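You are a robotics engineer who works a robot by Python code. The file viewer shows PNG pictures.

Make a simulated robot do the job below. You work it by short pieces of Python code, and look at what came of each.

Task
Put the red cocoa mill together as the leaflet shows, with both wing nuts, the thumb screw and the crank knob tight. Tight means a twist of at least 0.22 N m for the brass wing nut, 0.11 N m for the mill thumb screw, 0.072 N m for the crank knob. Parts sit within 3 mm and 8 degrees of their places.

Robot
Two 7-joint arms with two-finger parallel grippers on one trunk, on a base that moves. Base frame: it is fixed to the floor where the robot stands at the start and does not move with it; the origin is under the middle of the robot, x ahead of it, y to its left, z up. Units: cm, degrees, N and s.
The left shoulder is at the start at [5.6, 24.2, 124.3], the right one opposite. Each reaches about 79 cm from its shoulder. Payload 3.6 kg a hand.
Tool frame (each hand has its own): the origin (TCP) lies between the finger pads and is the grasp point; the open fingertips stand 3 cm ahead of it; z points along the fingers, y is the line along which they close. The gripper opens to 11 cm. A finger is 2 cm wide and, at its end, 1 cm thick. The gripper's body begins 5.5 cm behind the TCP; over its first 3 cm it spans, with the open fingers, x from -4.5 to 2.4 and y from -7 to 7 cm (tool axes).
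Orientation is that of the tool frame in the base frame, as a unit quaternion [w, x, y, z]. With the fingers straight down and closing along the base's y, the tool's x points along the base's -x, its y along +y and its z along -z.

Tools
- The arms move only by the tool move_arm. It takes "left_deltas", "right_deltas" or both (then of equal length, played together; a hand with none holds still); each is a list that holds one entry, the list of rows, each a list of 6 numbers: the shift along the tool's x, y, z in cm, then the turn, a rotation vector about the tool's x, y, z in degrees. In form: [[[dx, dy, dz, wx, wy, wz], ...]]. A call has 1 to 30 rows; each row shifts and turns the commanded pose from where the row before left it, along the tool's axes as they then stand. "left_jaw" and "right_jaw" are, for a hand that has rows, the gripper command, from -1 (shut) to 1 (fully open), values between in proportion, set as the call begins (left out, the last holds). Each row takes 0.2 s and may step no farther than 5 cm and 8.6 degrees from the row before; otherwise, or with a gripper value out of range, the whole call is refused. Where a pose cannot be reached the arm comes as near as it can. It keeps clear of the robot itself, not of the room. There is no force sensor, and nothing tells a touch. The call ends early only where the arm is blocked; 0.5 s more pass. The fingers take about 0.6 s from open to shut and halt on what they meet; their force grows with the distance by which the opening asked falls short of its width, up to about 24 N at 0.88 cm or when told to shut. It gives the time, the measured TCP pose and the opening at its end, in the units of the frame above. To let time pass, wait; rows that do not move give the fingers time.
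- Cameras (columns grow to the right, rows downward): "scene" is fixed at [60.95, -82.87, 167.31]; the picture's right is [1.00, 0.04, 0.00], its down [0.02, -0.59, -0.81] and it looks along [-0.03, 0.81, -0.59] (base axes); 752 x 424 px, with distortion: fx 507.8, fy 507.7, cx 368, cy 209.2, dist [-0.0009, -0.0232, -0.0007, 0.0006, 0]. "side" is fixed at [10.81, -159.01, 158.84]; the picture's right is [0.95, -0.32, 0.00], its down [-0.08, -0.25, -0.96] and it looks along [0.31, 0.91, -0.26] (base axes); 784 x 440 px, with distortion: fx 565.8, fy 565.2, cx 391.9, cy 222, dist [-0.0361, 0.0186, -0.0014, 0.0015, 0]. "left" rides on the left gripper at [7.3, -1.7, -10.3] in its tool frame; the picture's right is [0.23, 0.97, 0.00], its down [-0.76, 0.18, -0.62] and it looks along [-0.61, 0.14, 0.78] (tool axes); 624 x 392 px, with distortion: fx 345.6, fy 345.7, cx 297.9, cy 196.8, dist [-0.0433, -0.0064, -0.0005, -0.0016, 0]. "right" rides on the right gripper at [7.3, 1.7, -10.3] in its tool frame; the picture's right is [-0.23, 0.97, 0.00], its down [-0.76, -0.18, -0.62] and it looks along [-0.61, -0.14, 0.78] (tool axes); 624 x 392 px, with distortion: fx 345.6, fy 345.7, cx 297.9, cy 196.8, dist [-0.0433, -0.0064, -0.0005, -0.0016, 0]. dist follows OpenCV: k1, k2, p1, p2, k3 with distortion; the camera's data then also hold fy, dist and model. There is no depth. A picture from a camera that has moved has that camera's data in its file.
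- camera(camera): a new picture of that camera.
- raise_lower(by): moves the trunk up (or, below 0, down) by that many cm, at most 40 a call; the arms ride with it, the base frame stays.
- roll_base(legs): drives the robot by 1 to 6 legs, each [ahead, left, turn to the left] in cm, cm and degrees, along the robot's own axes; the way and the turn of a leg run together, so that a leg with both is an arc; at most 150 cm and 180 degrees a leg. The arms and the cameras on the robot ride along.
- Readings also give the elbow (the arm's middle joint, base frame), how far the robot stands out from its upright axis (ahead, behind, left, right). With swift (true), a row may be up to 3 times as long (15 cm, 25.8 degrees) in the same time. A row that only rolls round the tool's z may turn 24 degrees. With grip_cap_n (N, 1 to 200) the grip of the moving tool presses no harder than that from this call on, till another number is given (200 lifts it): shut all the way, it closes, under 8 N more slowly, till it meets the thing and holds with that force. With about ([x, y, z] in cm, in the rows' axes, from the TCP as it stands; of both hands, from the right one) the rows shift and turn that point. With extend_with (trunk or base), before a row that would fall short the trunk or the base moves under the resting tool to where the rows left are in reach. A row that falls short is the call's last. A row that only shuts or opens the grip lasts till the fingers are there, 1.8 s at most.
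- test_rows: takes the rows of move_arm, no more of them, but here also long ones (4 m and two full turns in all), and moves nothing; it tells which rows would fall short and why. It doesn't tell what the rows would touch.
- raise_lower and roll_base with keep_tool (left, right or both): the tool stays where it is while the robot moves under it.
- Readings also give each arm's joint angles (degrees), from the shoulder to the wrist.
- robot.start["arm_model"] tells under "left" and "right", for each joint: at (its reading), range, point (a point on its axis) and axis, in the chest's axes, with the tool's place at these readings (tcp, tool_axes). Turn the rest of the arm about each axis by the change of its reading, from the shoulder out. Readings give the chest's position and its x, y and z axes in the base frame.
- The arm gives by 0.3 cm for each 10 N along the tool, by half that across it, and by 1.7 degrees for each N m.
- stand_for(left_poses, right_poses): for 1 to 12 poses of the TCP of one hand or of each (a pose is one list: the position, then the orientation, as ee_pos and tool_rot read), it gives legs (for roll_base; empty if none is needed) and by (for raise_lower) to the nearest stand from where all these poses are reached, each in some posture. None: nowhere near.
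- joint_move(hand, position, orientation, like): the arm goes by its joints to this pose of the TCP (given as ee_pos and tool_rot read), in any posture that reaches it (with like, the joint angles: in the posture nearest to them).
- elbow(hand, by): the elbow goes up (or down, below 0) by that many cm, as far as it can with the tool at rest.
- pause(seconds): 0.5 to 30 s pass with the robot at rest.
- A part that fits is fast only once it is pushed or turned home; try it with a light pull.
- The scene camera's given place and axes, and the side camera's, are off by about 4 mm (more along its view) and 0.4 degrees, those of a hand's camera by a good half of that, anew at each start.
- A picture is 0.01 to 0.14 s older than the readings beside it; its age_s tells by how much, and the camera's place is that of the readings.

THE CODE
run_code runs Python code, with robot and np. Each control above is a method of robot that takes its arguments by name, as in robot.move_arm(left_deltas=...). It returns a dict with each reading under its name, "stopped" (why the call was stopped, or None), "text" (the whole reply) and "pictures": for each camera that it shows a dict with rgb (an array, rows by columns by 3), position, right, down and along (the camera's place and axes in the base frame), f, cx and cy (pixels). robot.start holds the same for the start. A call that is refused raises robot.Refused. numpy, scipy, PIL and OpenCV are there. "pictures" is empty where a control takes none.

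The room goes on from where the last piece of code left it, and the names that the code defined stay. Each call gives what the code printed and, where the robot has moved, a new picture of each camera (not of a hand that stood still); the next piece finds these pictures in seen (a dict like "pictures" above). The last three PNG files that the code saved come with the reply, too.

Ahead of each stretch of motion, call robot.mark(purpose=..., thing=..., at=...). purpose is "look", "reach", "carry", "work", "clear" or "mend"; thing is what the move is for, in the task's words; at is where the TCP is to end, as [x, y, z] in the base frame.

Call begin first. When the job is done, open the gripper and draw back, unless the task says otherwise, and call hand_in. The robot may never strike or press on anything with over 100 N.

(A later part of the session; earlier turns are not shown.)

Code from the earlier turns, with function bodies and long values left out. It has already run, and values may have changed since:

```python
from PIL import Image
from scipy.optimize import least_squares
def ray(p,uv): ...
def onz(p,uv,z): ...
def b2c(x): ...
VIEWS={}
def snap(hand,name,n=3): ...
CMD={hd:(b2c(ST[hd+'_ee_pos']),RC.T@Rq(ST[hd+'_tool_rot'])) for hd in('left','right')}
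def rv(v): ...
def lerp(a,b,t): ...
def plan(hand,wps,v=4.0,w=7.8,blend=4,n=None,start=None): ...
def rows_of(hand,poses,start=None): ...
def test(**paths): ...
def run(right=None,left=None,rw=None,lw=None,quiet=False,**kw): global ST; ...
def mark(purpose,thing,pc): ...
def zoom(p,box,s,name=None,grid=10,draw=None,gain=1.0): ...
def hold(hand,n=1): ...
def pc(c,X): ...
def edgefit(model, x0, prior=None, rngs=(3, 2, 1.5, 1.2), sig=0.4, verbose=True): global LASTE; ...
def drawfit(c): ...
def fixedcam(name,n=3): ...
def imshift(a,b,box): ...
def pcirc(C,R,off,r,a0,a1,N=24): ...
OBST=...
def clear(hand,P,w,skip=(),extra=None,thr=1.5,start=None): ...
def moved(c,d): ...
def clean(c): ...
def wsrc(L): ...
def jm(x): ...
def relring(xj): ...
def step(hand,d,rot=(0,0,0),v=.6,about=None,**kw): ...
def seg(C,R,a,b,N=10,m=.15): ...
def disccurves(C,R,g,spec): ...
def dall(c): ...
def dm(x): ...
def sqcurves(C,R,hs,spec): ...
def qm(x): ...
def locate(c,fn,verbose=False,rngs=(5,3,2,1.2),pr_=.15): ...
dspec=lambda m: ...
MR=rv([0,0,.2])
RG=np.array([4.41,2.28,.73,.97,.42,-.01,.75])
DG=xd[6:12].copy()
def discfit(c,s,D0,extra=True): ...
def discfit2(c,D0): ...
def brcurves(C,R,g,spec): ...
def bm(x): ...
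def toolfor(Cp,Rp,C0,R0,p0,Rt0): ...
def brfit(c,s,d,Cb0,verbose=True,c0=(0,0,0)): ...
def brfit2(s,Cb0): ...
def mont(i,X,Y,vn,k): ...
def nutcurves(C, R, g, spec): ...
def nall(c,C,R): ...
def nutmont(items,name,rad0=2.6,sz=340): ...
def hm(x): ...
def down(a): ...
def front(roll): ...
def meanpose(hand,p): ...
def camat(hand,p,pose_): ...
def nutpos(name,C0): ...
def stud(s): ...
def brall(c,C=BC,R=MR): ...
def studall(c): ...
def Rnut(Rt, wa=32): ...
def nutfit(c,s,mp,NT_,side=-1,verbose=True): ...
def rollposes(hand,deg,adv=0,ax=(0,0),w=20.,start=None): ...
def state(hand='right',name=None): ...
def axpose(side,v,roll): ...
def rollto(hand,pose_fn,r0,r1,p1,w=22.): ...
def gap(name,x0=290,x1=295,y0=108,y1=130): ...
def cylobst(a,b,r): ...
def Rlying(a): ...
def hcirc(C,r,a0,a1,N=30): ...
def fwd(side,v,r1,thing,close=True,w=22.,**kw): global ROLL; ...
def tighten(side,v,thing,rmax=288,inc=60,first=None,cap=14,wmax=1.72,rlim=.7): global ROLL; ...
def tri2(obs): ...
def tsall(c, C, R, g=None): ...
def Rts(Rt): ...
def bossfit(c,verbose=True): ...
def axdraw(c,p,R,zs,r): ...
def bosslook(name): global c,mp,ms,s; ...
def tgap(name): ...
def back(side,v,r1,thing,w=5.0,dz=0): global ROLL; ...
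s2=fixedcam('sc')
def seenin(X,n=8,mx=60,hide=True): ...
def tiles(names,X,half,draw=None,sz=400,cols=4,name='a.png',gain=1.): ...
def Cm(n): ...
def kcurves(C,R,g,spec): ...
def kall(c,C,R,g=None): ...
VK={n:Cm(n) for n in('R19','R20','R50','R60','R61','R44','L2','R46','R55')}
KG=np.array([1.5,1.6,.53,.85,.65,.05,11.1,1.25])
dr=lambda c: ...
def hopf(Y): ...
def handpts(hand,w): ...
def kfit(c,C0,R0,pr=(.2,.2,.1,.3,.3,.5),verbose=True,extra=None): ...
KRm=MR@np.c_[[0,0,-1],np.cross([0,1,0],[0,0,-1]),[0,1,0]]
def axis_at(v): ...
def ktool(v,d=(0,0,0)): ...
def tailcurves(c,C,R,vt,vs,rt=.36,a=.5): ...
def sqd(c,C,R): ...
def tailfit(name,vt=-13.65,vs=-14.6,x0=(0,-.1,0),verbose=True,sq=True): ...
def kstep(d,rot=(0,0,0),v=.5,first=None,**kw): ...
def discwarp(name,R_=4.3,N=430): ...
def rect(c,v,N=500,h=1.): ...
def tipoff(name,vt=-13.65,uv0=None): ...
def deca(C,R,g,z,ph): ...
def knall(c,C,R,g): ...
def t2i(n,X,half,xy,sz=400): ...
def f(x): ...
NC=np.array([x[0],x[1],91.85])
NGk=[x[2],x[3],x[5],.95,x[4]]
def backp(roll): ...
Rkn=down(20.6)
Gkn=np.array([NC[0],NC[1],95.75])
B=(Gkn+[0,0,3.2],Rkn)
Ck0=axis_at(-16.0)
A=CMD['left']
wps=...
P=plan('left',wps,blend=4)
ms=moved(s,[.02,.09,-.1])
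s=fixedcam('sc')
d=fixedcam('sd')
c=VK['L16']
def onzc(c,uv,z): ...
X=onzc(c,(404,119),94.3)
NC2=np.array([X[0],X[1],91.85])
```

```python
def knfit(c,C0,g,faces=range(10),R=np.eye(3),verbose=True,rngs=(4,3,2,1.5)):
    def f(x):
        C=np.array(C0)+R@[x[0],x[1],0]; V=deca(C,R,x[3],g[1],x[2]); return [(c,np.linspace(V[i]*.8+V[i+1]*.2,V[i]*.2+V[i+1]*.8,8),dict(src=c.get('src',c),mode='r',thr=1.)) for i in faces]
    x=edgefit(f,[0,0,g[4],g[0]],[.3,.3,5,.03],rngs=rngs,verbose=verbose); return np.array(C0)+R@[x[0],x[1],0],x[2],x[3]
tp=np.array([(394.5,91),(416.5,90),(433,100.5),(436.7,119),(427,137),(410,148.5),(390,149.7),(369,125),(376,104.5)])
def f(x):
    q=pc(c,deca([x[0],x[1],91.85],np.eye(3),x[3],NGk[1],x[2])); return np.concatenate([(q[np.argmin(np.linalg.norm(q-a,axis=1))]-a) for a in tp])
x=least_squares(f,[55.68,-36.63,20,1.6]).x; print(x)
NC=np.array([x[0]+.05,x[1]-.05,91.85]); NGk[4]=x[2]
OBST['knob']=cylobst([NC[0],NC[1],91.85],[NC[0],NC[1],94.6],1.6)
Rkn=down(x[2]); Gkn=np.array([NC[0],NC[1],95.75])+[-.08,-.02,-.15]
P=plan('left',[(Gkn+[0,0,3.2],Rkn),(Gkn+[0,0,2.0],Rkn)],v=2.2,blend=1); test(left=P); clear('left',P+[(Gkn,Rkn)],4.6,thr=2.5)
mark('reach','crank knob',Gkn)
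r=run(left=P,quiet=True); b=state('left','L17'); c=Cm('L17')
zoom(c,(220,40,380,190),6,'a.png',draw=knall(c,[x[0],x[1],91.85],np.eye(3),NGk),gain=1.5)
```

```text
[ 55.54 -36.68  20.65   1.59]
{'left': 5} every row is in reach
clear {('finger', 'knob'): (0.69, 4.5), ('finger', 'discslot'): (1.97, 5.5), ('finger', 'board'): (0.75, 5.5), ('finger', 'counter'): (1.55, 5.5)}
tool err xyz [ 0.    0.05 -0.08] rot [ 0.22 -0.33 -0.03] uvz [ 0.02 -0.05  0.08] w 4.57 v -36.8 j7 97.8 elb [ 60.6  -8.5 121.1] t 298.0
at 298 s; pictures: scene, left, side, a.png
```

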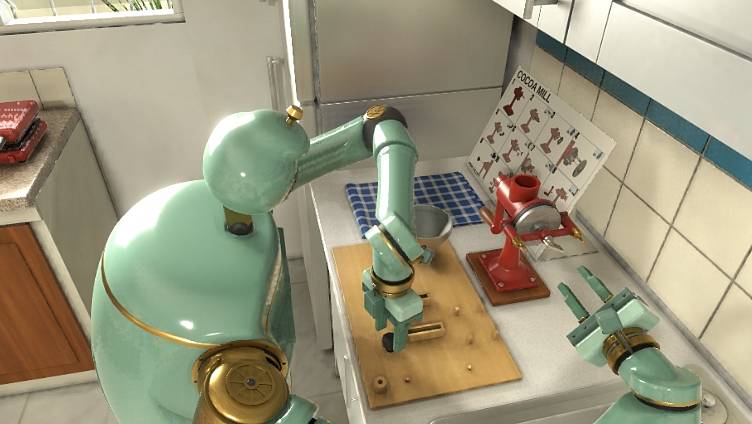

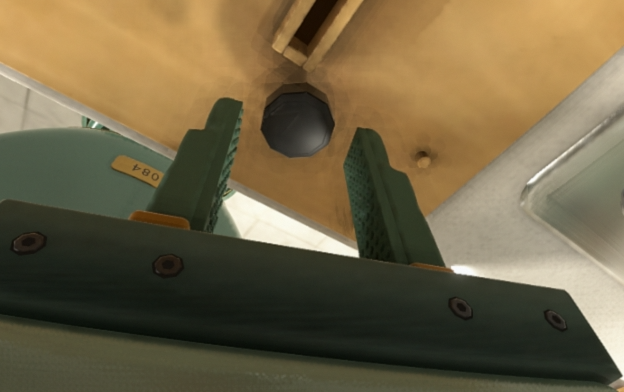

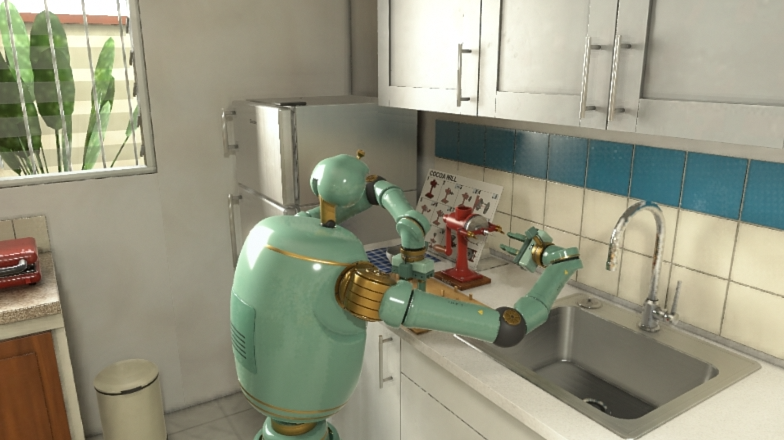

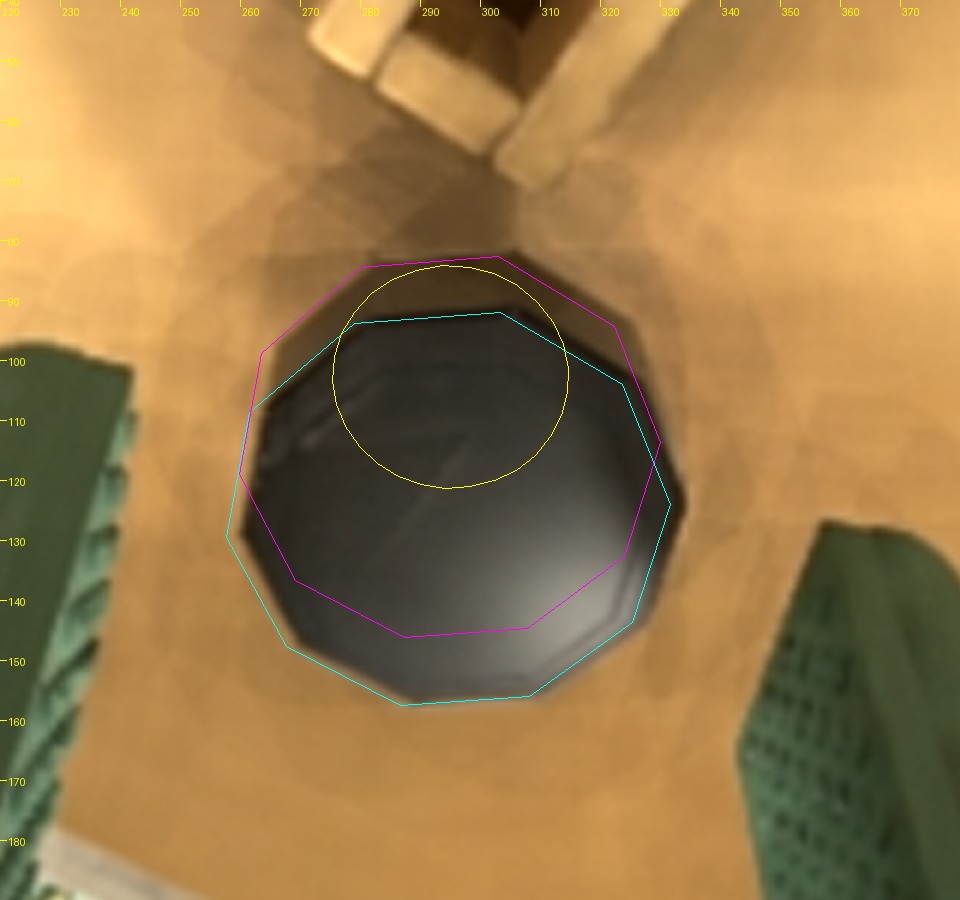

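```python
G=np.array([55.66,-36.73,95.68]); mark('reach','crank knob',G)
r=run(left=plan('left',[(G,Rkn)],v=1.),quiet=True); state('left','L18')
r=run(left=hold('left',1),lw=0,quiet=True); state('left','L19')
c=Cm('L19'); mp=meanpose('left',VIEWS['L19']); C_,ph,Rr=knfit(c,[55.6,-36.76,91.85],NGk,faces=(0,1,8,9,4,5)); print(C_,ph)
QT=mp[1].T@(C_-mp[0]); print('knob base in tool',QT)
zoom(c,(220,40,380,190),6,'a.png',draw=drawfit(c),gain=1.5)
```

```text
tool err xyz [-0.11 -0.26 -0.27] rot [ 0.19 -0.35 -0.08] uvz [-0.19  0.21  0.27] w 4.57 v -36.52 j7 99.6 elb [ 61.   -8.7 120.2] t 299.1
tool err xyz [-0.14 -0.1  -0.28] rot [ 0.25 -0.43 -0.04] uvz [-0.17  0.04  0.28] w 3.04 v -36.69 j7 99.5 elb [ 61.   -8.7 120.2] t 300.1
fit [-0.061, 0.102, 19.802, 1.625] 
 +- [0.003, 0.004, 0.702, 0.003] 
 res [(8, 0.02, 0.09), (8, -0.06, 0.09), (8, -0.05, 0.04), (8, 0.05, 0.08), (8, 0.05, 0.03), (8, -0.01, 0.13)]
[ 55.54 -36.66  91.85] 19.80198316958768
knob base in tool [0.08 0.01 4.11]
at 300 s; pictures: scene, left, side, a.png
```

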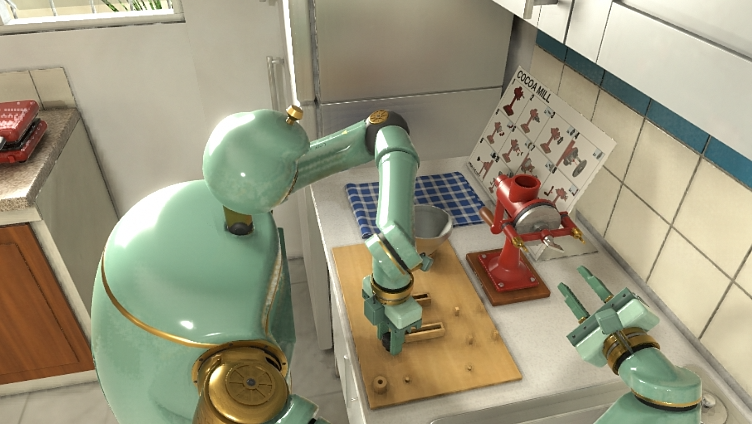

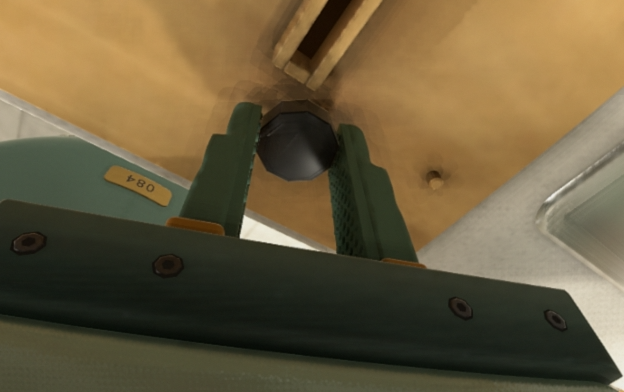

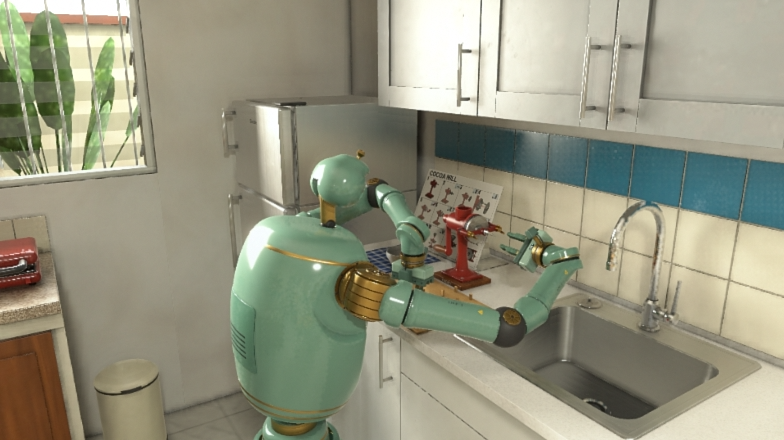

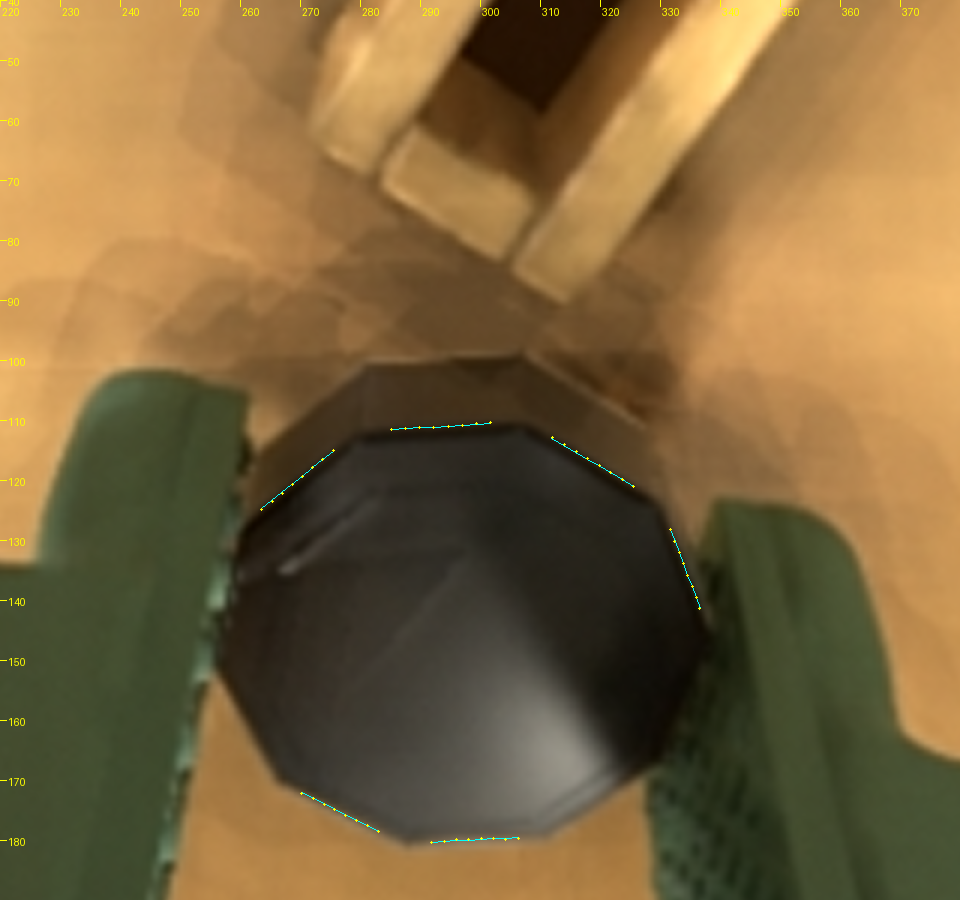

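```python
OBST.pop('knob',None); A=CMD['left']
TAX=axis_at(-13.55)+[-.03,0,-.12]; print(TAX)
R5=backp(-270); Tq=TAX+[0,.8,0]-R5@QT
R2=lerp(A,(Tq,backp(-110.6)),.62)[1]@rv([0,0,-45])
wps=[(A[0]+[.5,0,9],A[1]),(np.array([69,-15,113.]),R2),(np.array([81,-4,111.5]),backp(-205)),(Tq+[0,3,0],backp(-262)),(Tq,R5)]
P=plan('left',wps,blend=4,w=8.2); print(len(P)); test(left=P[:30])
qp=np.array([[0,0,4.1],[1.6,0,2.7],[-1.6,0,2.7]])
clear('left',P,3.04,extra=qp,thr=3,skip=('board','counter'))
Q=[(TAX+[0,3.2,0],backp(a)) for a in range(-270,100,20)]
clear('left',Q,4.4,thr=4,start=(Tq,R5))
r_=robot.test_rows(left_deltas=[rows_of('left',[P[i] for i in range(2,len(P),3)]+[P[-1]]+Q)]); print(r_['text'],len(range(2,len(P),3))+1)
```

```text
[ 84.25 -13.55 109.98]
28
{'left': 28} every row is in reach
clear {('finger', 'discslot'): (1.5, 0.0), ('held', 'discslot'): (0.5, 0.0), ('held', 'tail'): (0.76, 27.5), ('finger', 'tail'): (1.98, 27.5), ('held', 'crankon'): (1.66, 27.5), ('held', 'hubk'): (1.66, 27.5), ('finger', 'crankon'): (2.77, 27.5), ('finger', 'hubk'): (2.76, 27.5)}
clear {('finger', 'boss'): (2.88, 0.5), ('finger', 'tail'): (1.34, 18.5), ('finger', 'crankon'): (1.05, 17.5), ('finger', 'hubk'): (1.2, 18.5), ('body', 'handleon'): (2.72, 11.0), ('cam', 'leaf'): (3.48, 9.5)}
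left hand would fall short: row 29 (row 29: joint 7 at its end (1 is at the shoulder); short by 0.1 cm and 15.0 degrees; another posture of the arm reaches the last pose; with extend_with the robot looks for a place from which the rows are in reach) 10
at 300 s; pictures: scene, side
```

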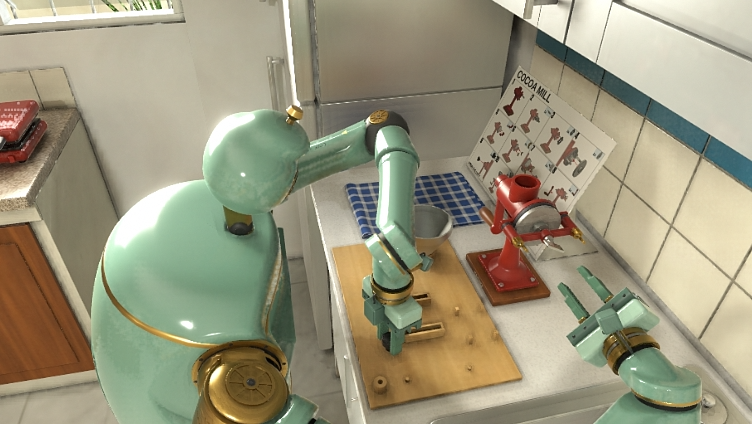

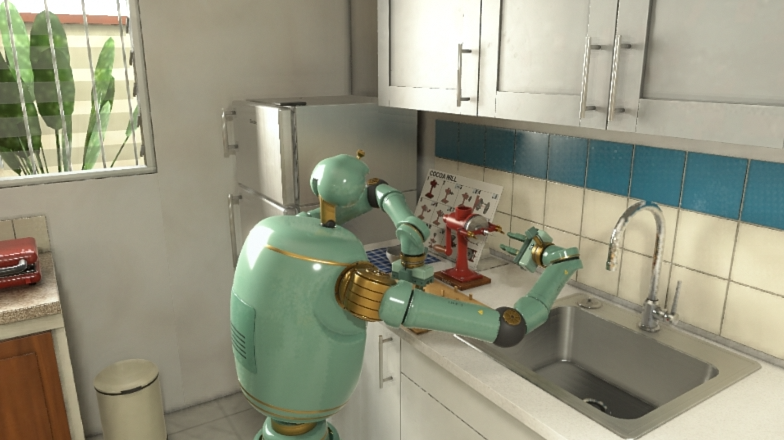

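```python
mark('carry','crank knob',Tq)
r=run(left=P); b=state('left','L20'); c=Cm('L20'); mp=meanpose('left',VIEWS['L20'])
s=fixedcam('sc'); d=fixedcam('sd'); ms=moved(s,[.02,.09,-.1])
def qall(c,mp_):
    C=mp_[0]+mp_[1]@QT; R=mp_[1]@np.diag([1,-1,-1]); return knall(c,C,R,[1.6,2.41,1.41,.9,0])
Ck1=axis_at(-16.0)+[-.03,0,-.15]
zoom(c,(220,10,380,190),5,'a.png',draw=kall(c,Ck1,KRm)+qall(c,mp)+[(pc(c,pcirc(TAX,MR,(0,0,0),.37,0,360)),(0,255,0),'line')],gain=1.5)
zoom(s,(470,145,530,205),15,'b.png',draw=kall(ms,Ck1,KRm)+qall(ms,mp)); zoom(d,(415,195,465,240),18,'c.png',draw=kall(d,Ck1,KRm)+qall(d,mp))
```

```text
left t 306.2 tcp [ 84.49  -8.82 110.06] err [ 0.17 -0.18  0.07] [-0.13  0.26 -0.11] w 3.04 q [99.7, 45.5, -80.2, 57.3, -34.8, 93.6, 156.5] elb [ 55.62  13.09 108.28]
tool err xyz [-0.18 -0.1   0.21] rot [ 0.18  0.07 -0.32] uvz [ 0.18 -0.21  0.1 ] w 3.04 v -8.84 j7 156.5 elb [ 55.6  13.1 108.3] t 306.2
at 306 s; pictures: scene, left, side, a.png, b.png, c.png
```

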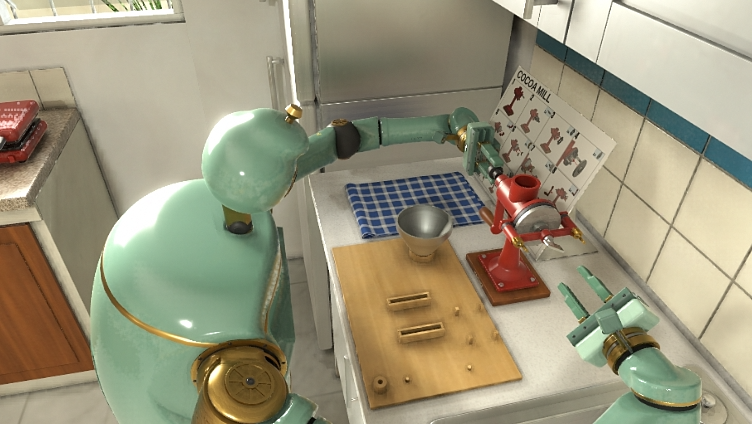

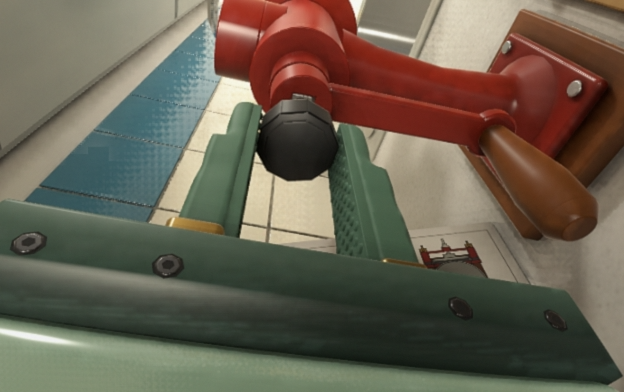

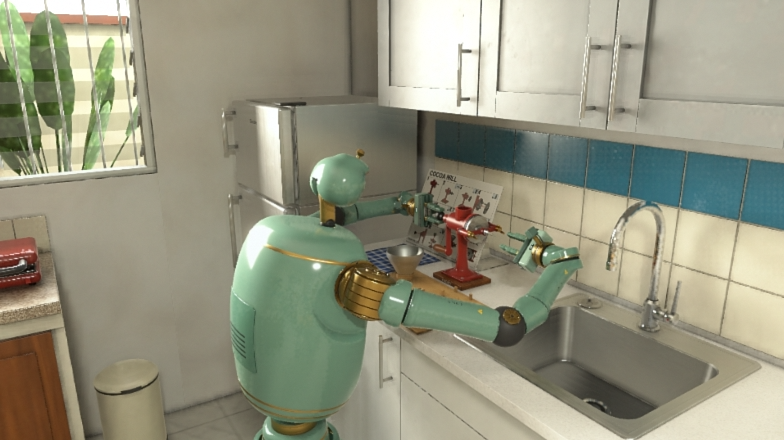

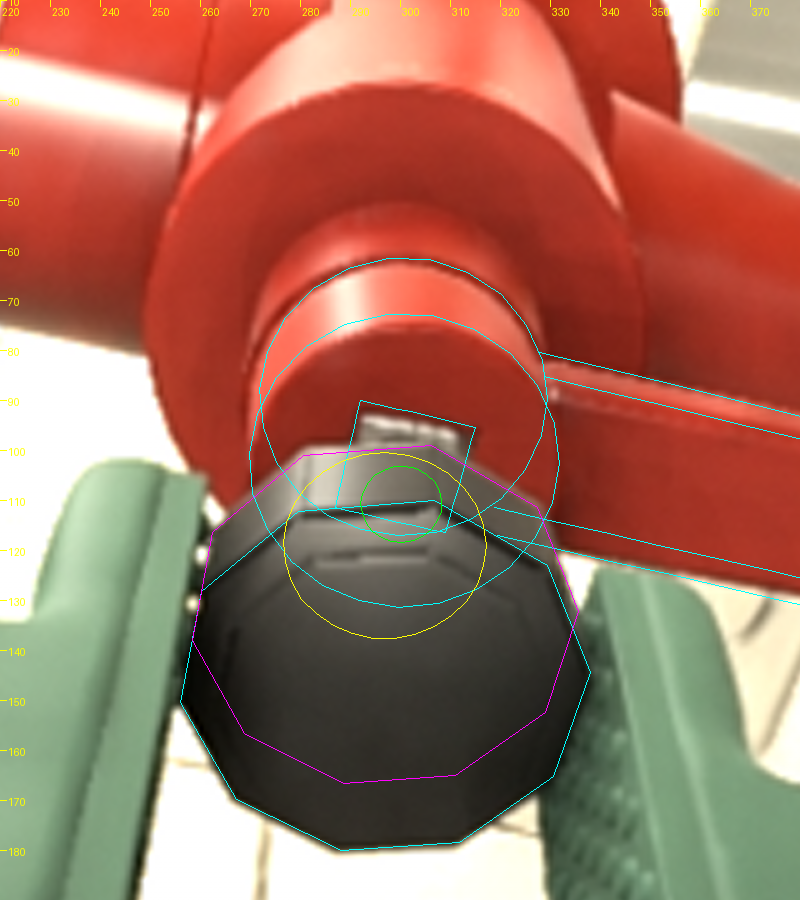

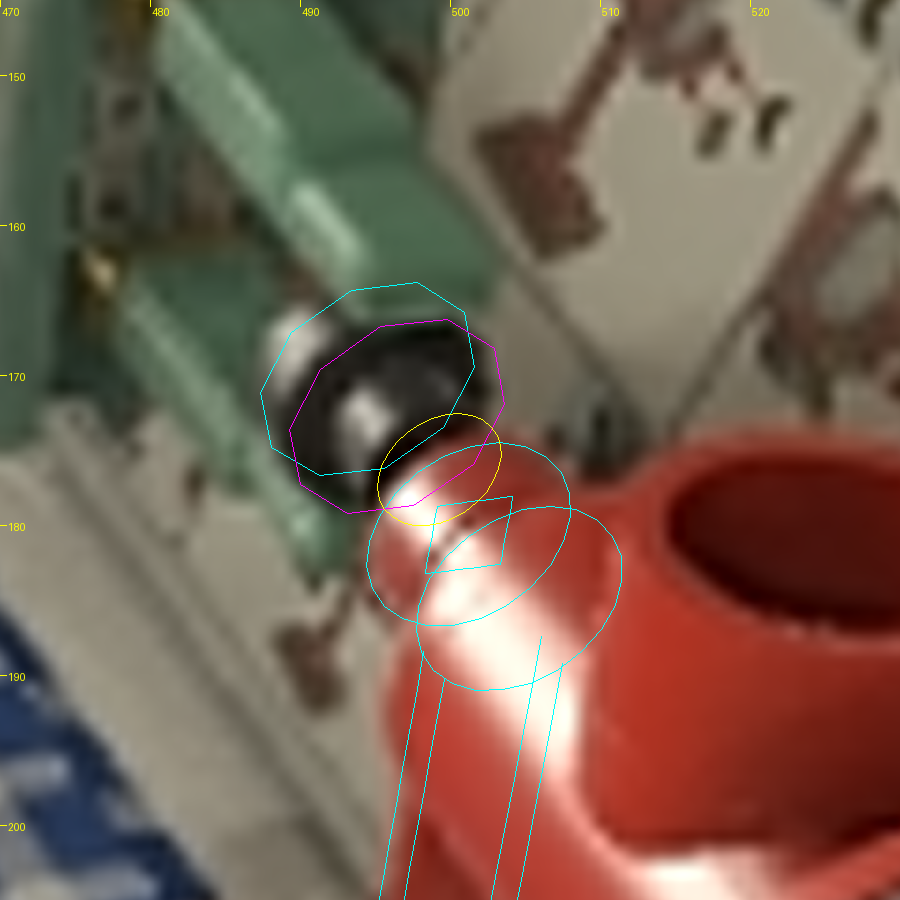

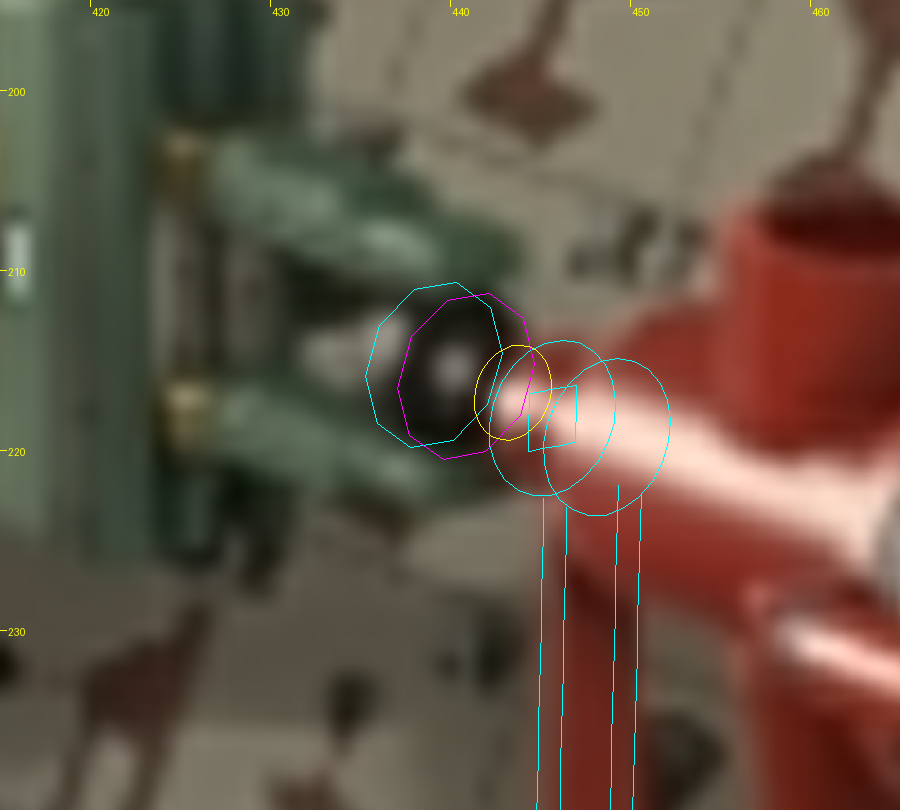

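```python
def hubfit(name,verbose=False):
    c=Cm(name); mp=meanpose('left',VIEWS[name]); rr={'mode':'r'}; cc={'mode':'rgb'}
    def f(x):
        m=moved(c,x[:3]); Ca=axis_at(x[3])
        L=[(m,pcirc(Ca,MR,(0,0,0),x[4],a0,a1),dict(src=c,mode='r')) for a0,a1 in((140,220),)]
        L+=[(m,pcirc(Ca,MR,(0,0,0),x[4],a0,a1),dict(src=c,mode='c')) for a0,a1 in((50,85),)]
        L+=kcurves(Ck1+[0,x[5],0],KRm,KG,[(m,'top',50,140,rr)])
        return L
    return c,mp
p1=CMD['left'][0]+[-.14,-.4,-.1]; mark('carry','crank knob',p1)
r=run(left=plan('left',[(p1,R5)],v=.25),quiet=True); b=state('left','L21'); c=Cm('L21'); mp=meanpose('left',VIEWS['L21'])
print('knob base - tail',mp[0]+mp[1]@QT-TAX)
s=fixedcam('sc'); ms=moved(s,[.02,.09,-.1])
zoom(c,(240,20,360,140),8,'a.png',draw=kall(c,Ck1,KRm)+qall(c,mp)+[(pc(c,pcirc(TAX,MR,(0,0,0),.37,0,360)),(0,255,0),'line')],gain=1.3)
zoom(s,(480,155,520,195),20,'b.png',draw=kall(ms,Ck1,KRm)+qall(ms,mp))
```

```text
tool err xyz [-0.11  0.09  0.15] rot [ 0.17  0.1  -0.16] uvz [ 0.11 -0.15 -0.09] w 3.04 v -9.19 j7 156.8 elb [ 55.4  13.5 108.2] t 307.4
knob base - tail [-0.03  0.25 -0.18]
at 307 s; pictures: scene, left, side, a.png, b.png
```

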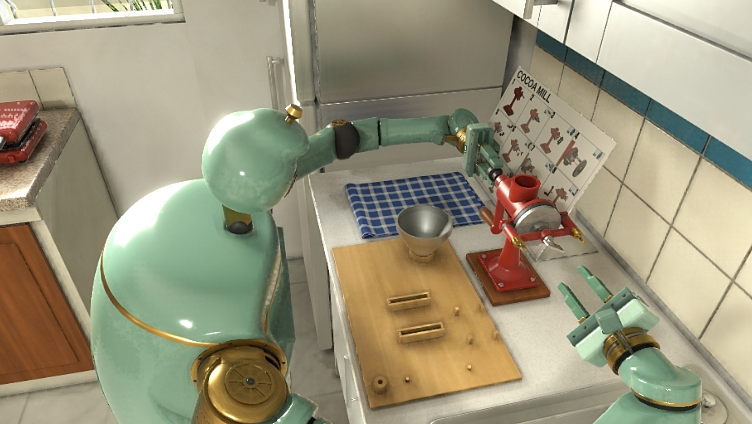

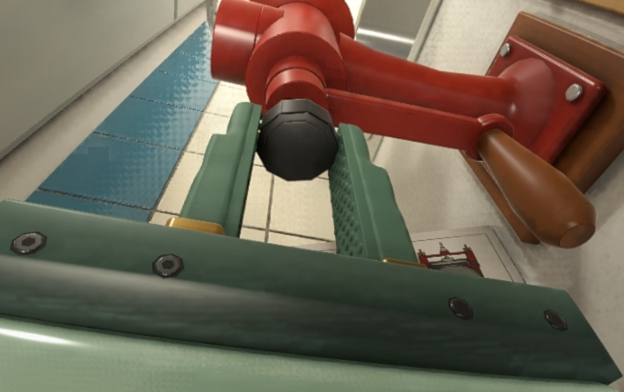

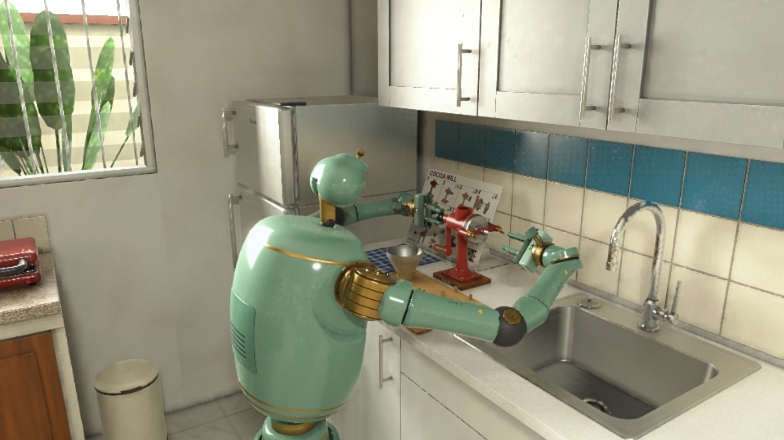

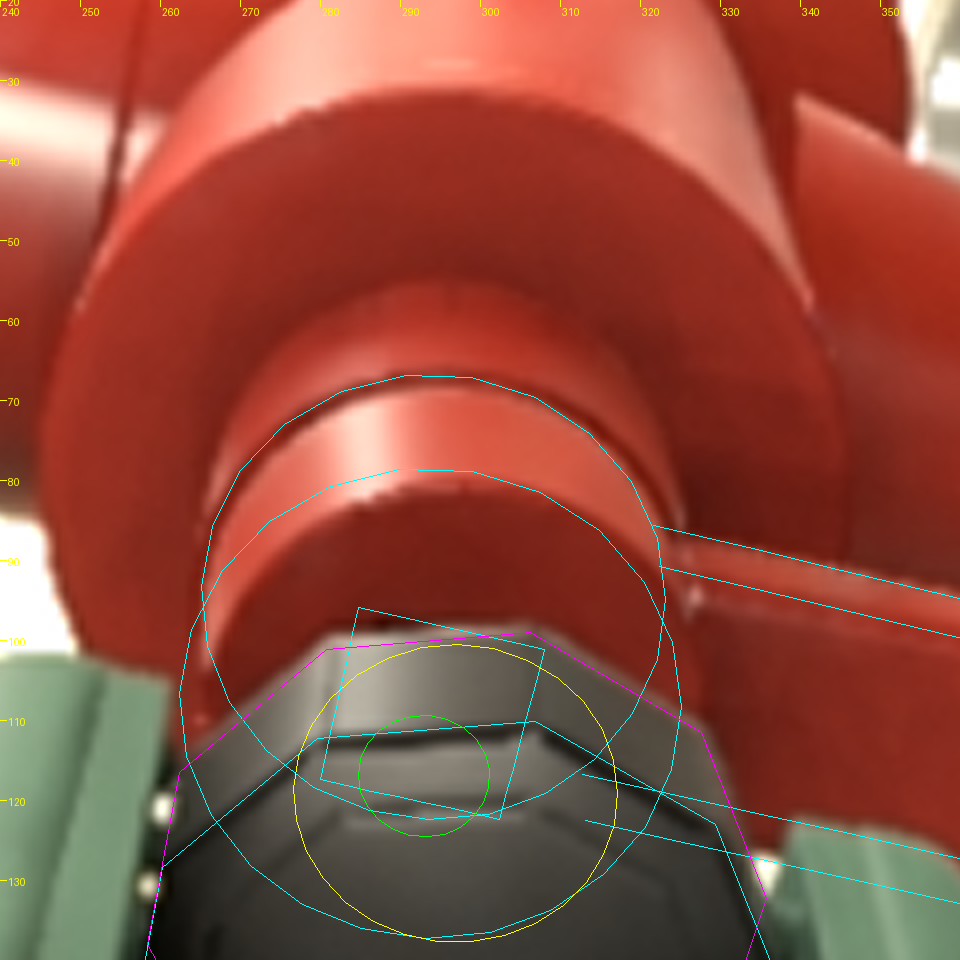

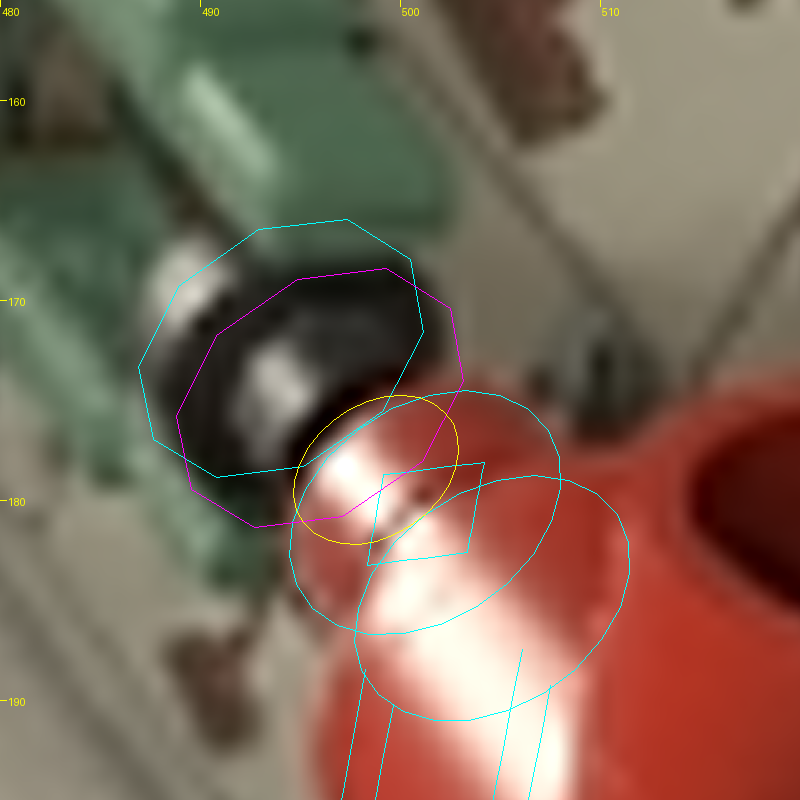

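```python
p0=CMD['left'][0]; p1=p0+[.04,-.85,.04]; mark('carry','crank knob',p1)
r=run(left=plan('left',[(p0+[.04,-.15,.04],R5),(p1,R5)],v=.28,blend=.1),quiet=True); b=state('left','L22'); c=Cm('L22'); mp=meanpose('left',VIEWS['L22'])
print('knob base - tail',mp[0]+mp[1]@QT-TAX,'knob shift',imshift(VIEWS['L21'],VIEWS['L22'],(262,112,332,182)),'hub',imshift(VIEWS['L21'],VIEWS['L22'],(266,55,326,92)))
s=fixedcam('sc'); ms=moved(s,[.02,.09,-.1])
zoom(c,(240,20,360,140),8,'a.png',draw=kall(c,Ck1,KRm)+qall(c,mp),gain=1.3)
zoom(s,(480,155,520,195),20,'b.png')
```

```text
tool err xyz [-0.07 -0.19 -0.13] rot [ 0.19 -0.   -0.16] uvz [0.07 0.13 0.19] w 3.04 v -9.76 j7 157.8 elb [ 55.8  13.4 108.2] t 308.7
knob base - tail [-0.03 -0.32  0.14] knob shift (array([0.07, 0.04], dtype=float32), 0.992) hub (array([1.98, 5.61], dtype=float32), 0.969)
at 309 s; pictures: scene, left, side, a.png, b.png
```

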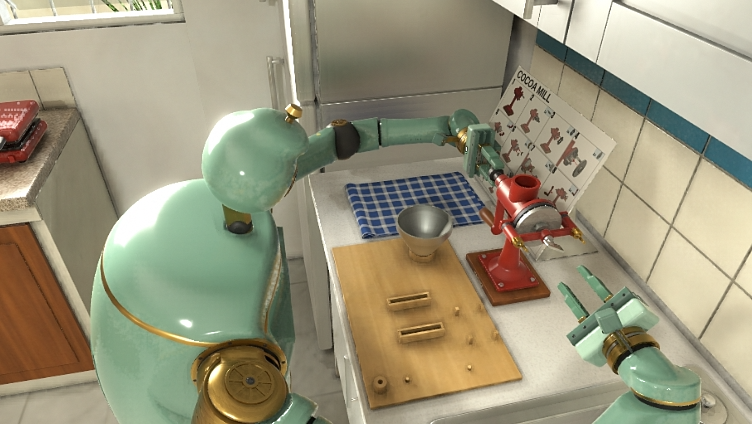

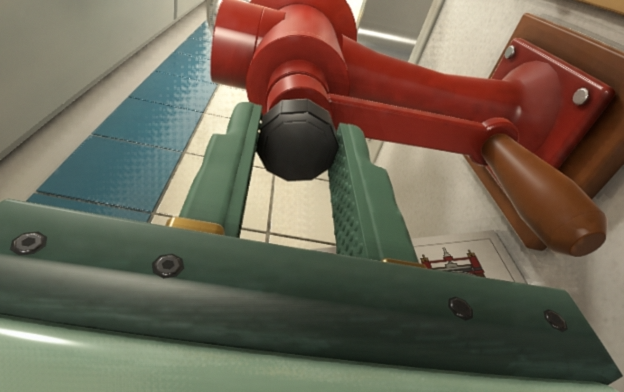

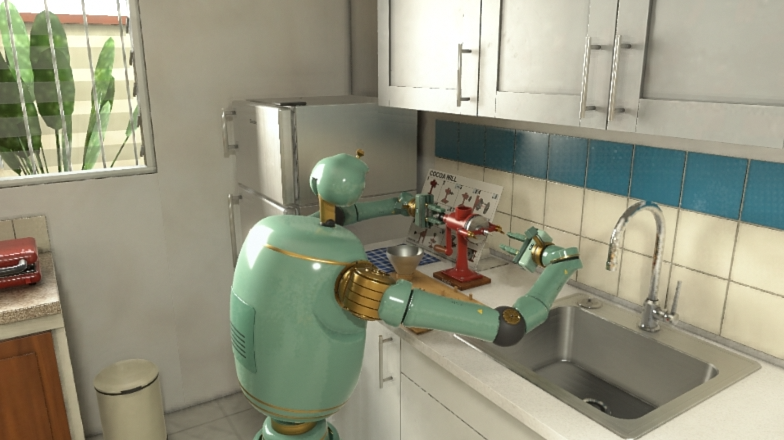

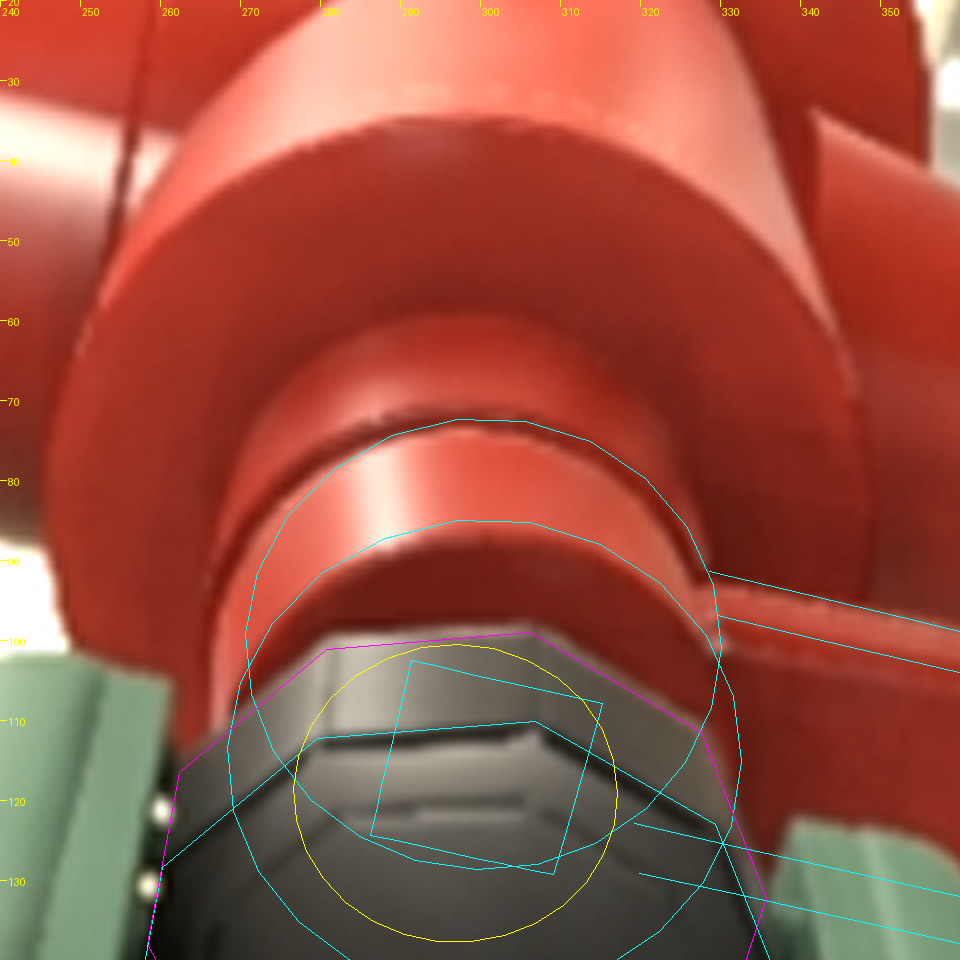

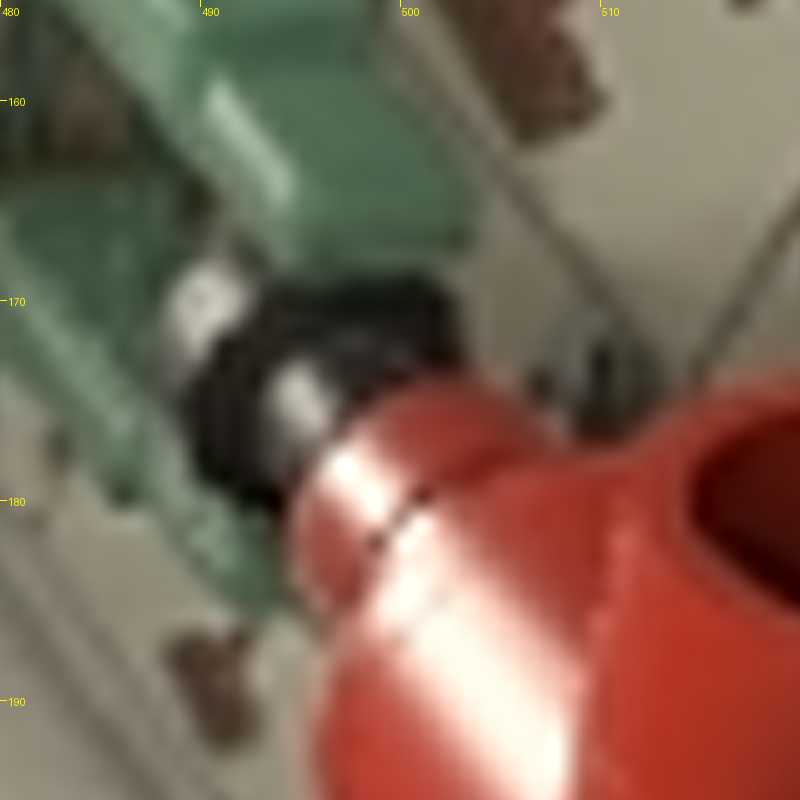

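```python
p0,R0=CMD['left']
P=[(p0+[0,-.2,0],R0)]; P+=rollposes('left',338,.12,(.1,0),w=22,start=P[-1])
test(left=P); mark('work','crank knob',P[-1][0])
r=run(left=P,quiet=True); LR=68.; state('left','L23')
s=fixedcam('sc'); zoom(s,(470,155,530,240),10,'b.png',draw=kall(moved(s,[.02,.09,-.1]),Ck1,KRm))
r=step('left',[0,.65,0],v=.35,quiet=True); state('left','L24')
ims=[np.array(zoom(VIEWS[n],(245,20,350,140),5,gain=1.3)) for n in('L22','L23','L24')]
Image.fromarray(np.hstack(ims)).save('a.png')
```

```text
{'left': 18} every row is in reach
tool err xyz [-0.15 -0.02  0.08] rot [ 0.03 -0.03 -0.53] uvz [ 0.14 -0.08 -0.04] w 3.04 v -10.28 j7 -166.3 elb [ 56.8   9.8 101. ] t 312.6
tool err xyz [-0.2  -0.09  0.33] rot [ 0.07 -0.08 -0.24] uvz [ 0.22 -0.33  0.01] w 3.04 v -9.88 j7 -167.2 elb [ 56.6  10.  101.1] t 313.5
at 314 s; pictures: scene, left, side, b.png, a.png
```

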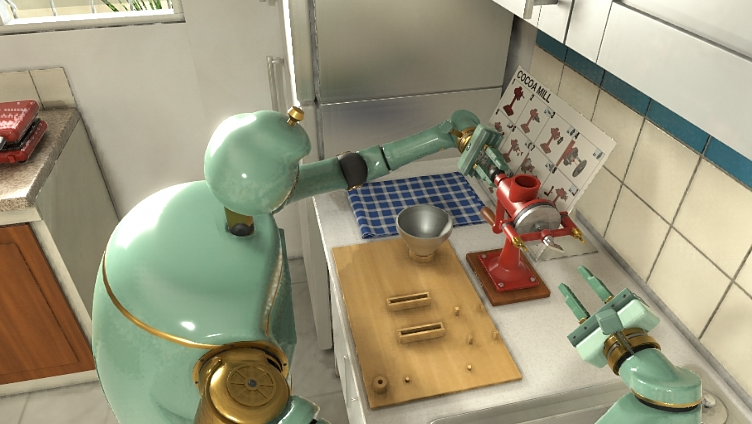

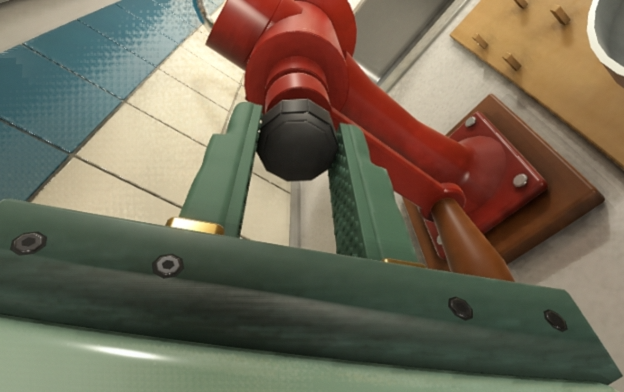

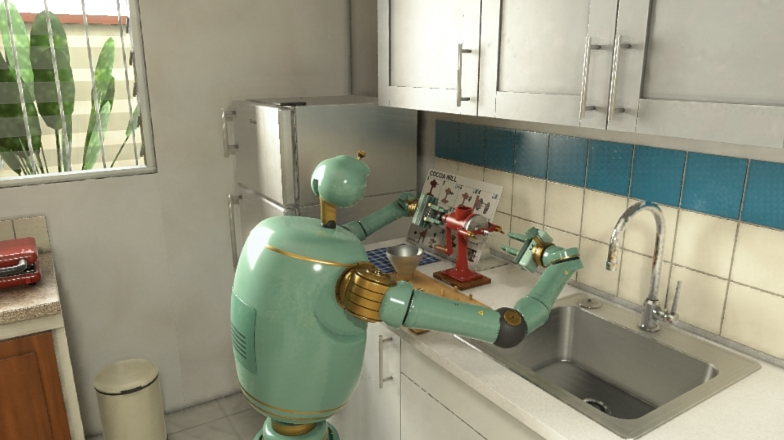

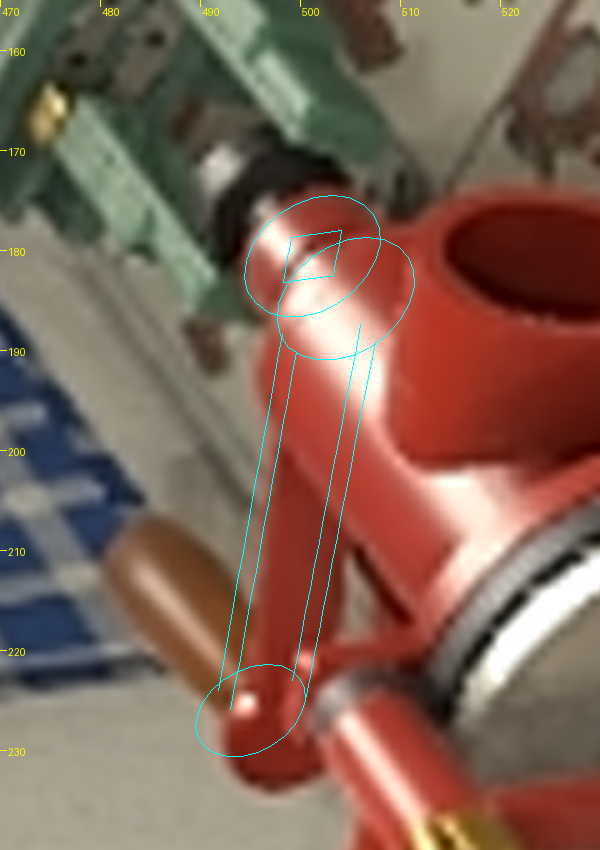

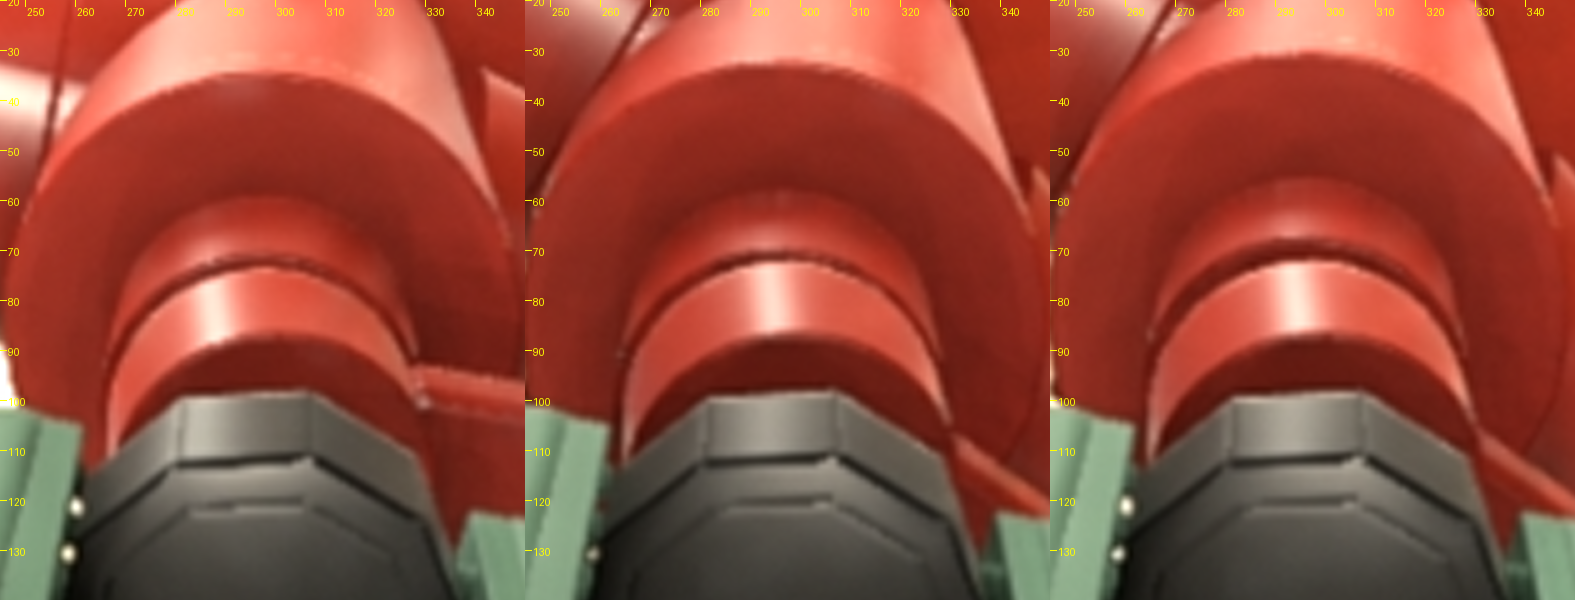

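```python
s23=s; s=fixedcam('sc'); snap('right','R101')
ims=[np.array(zoom(v,(505,195,575,250),8)) for v in(s2,s23,s)]
Image.fromarray(np.hstack(ims)).save('a.png')
ims=[np.array(zoom(VIEWS[n],(225,0,375,130),5)) for n in('R99','R101')]
Image.fromarray(np.hstack(ims)).save('b.png')
for v in(s23,s): print('disc',imshift(s2,v,(516,204,556,222)),'hub',imshift(s2,v,(528,218,546,229)))
print(DG,RG)
```

```text
disc (array([1.71, 0.96], dtype=float32), 0.937) hub (array([1.28, 0.99], dtype=float32), 0.929)
disc (array([0.39, 0.11], dtype=float32), 0.974) hub (array([1.44, 0.14], dtype=float32), 0.728)
[1.4  1.09 4.27 0.75 0.62 0.02] [ 4.41  2.28  0.73  0.97  0.42 -0.01  0.75]
at 314 s; pictures: a.png, b.png
```

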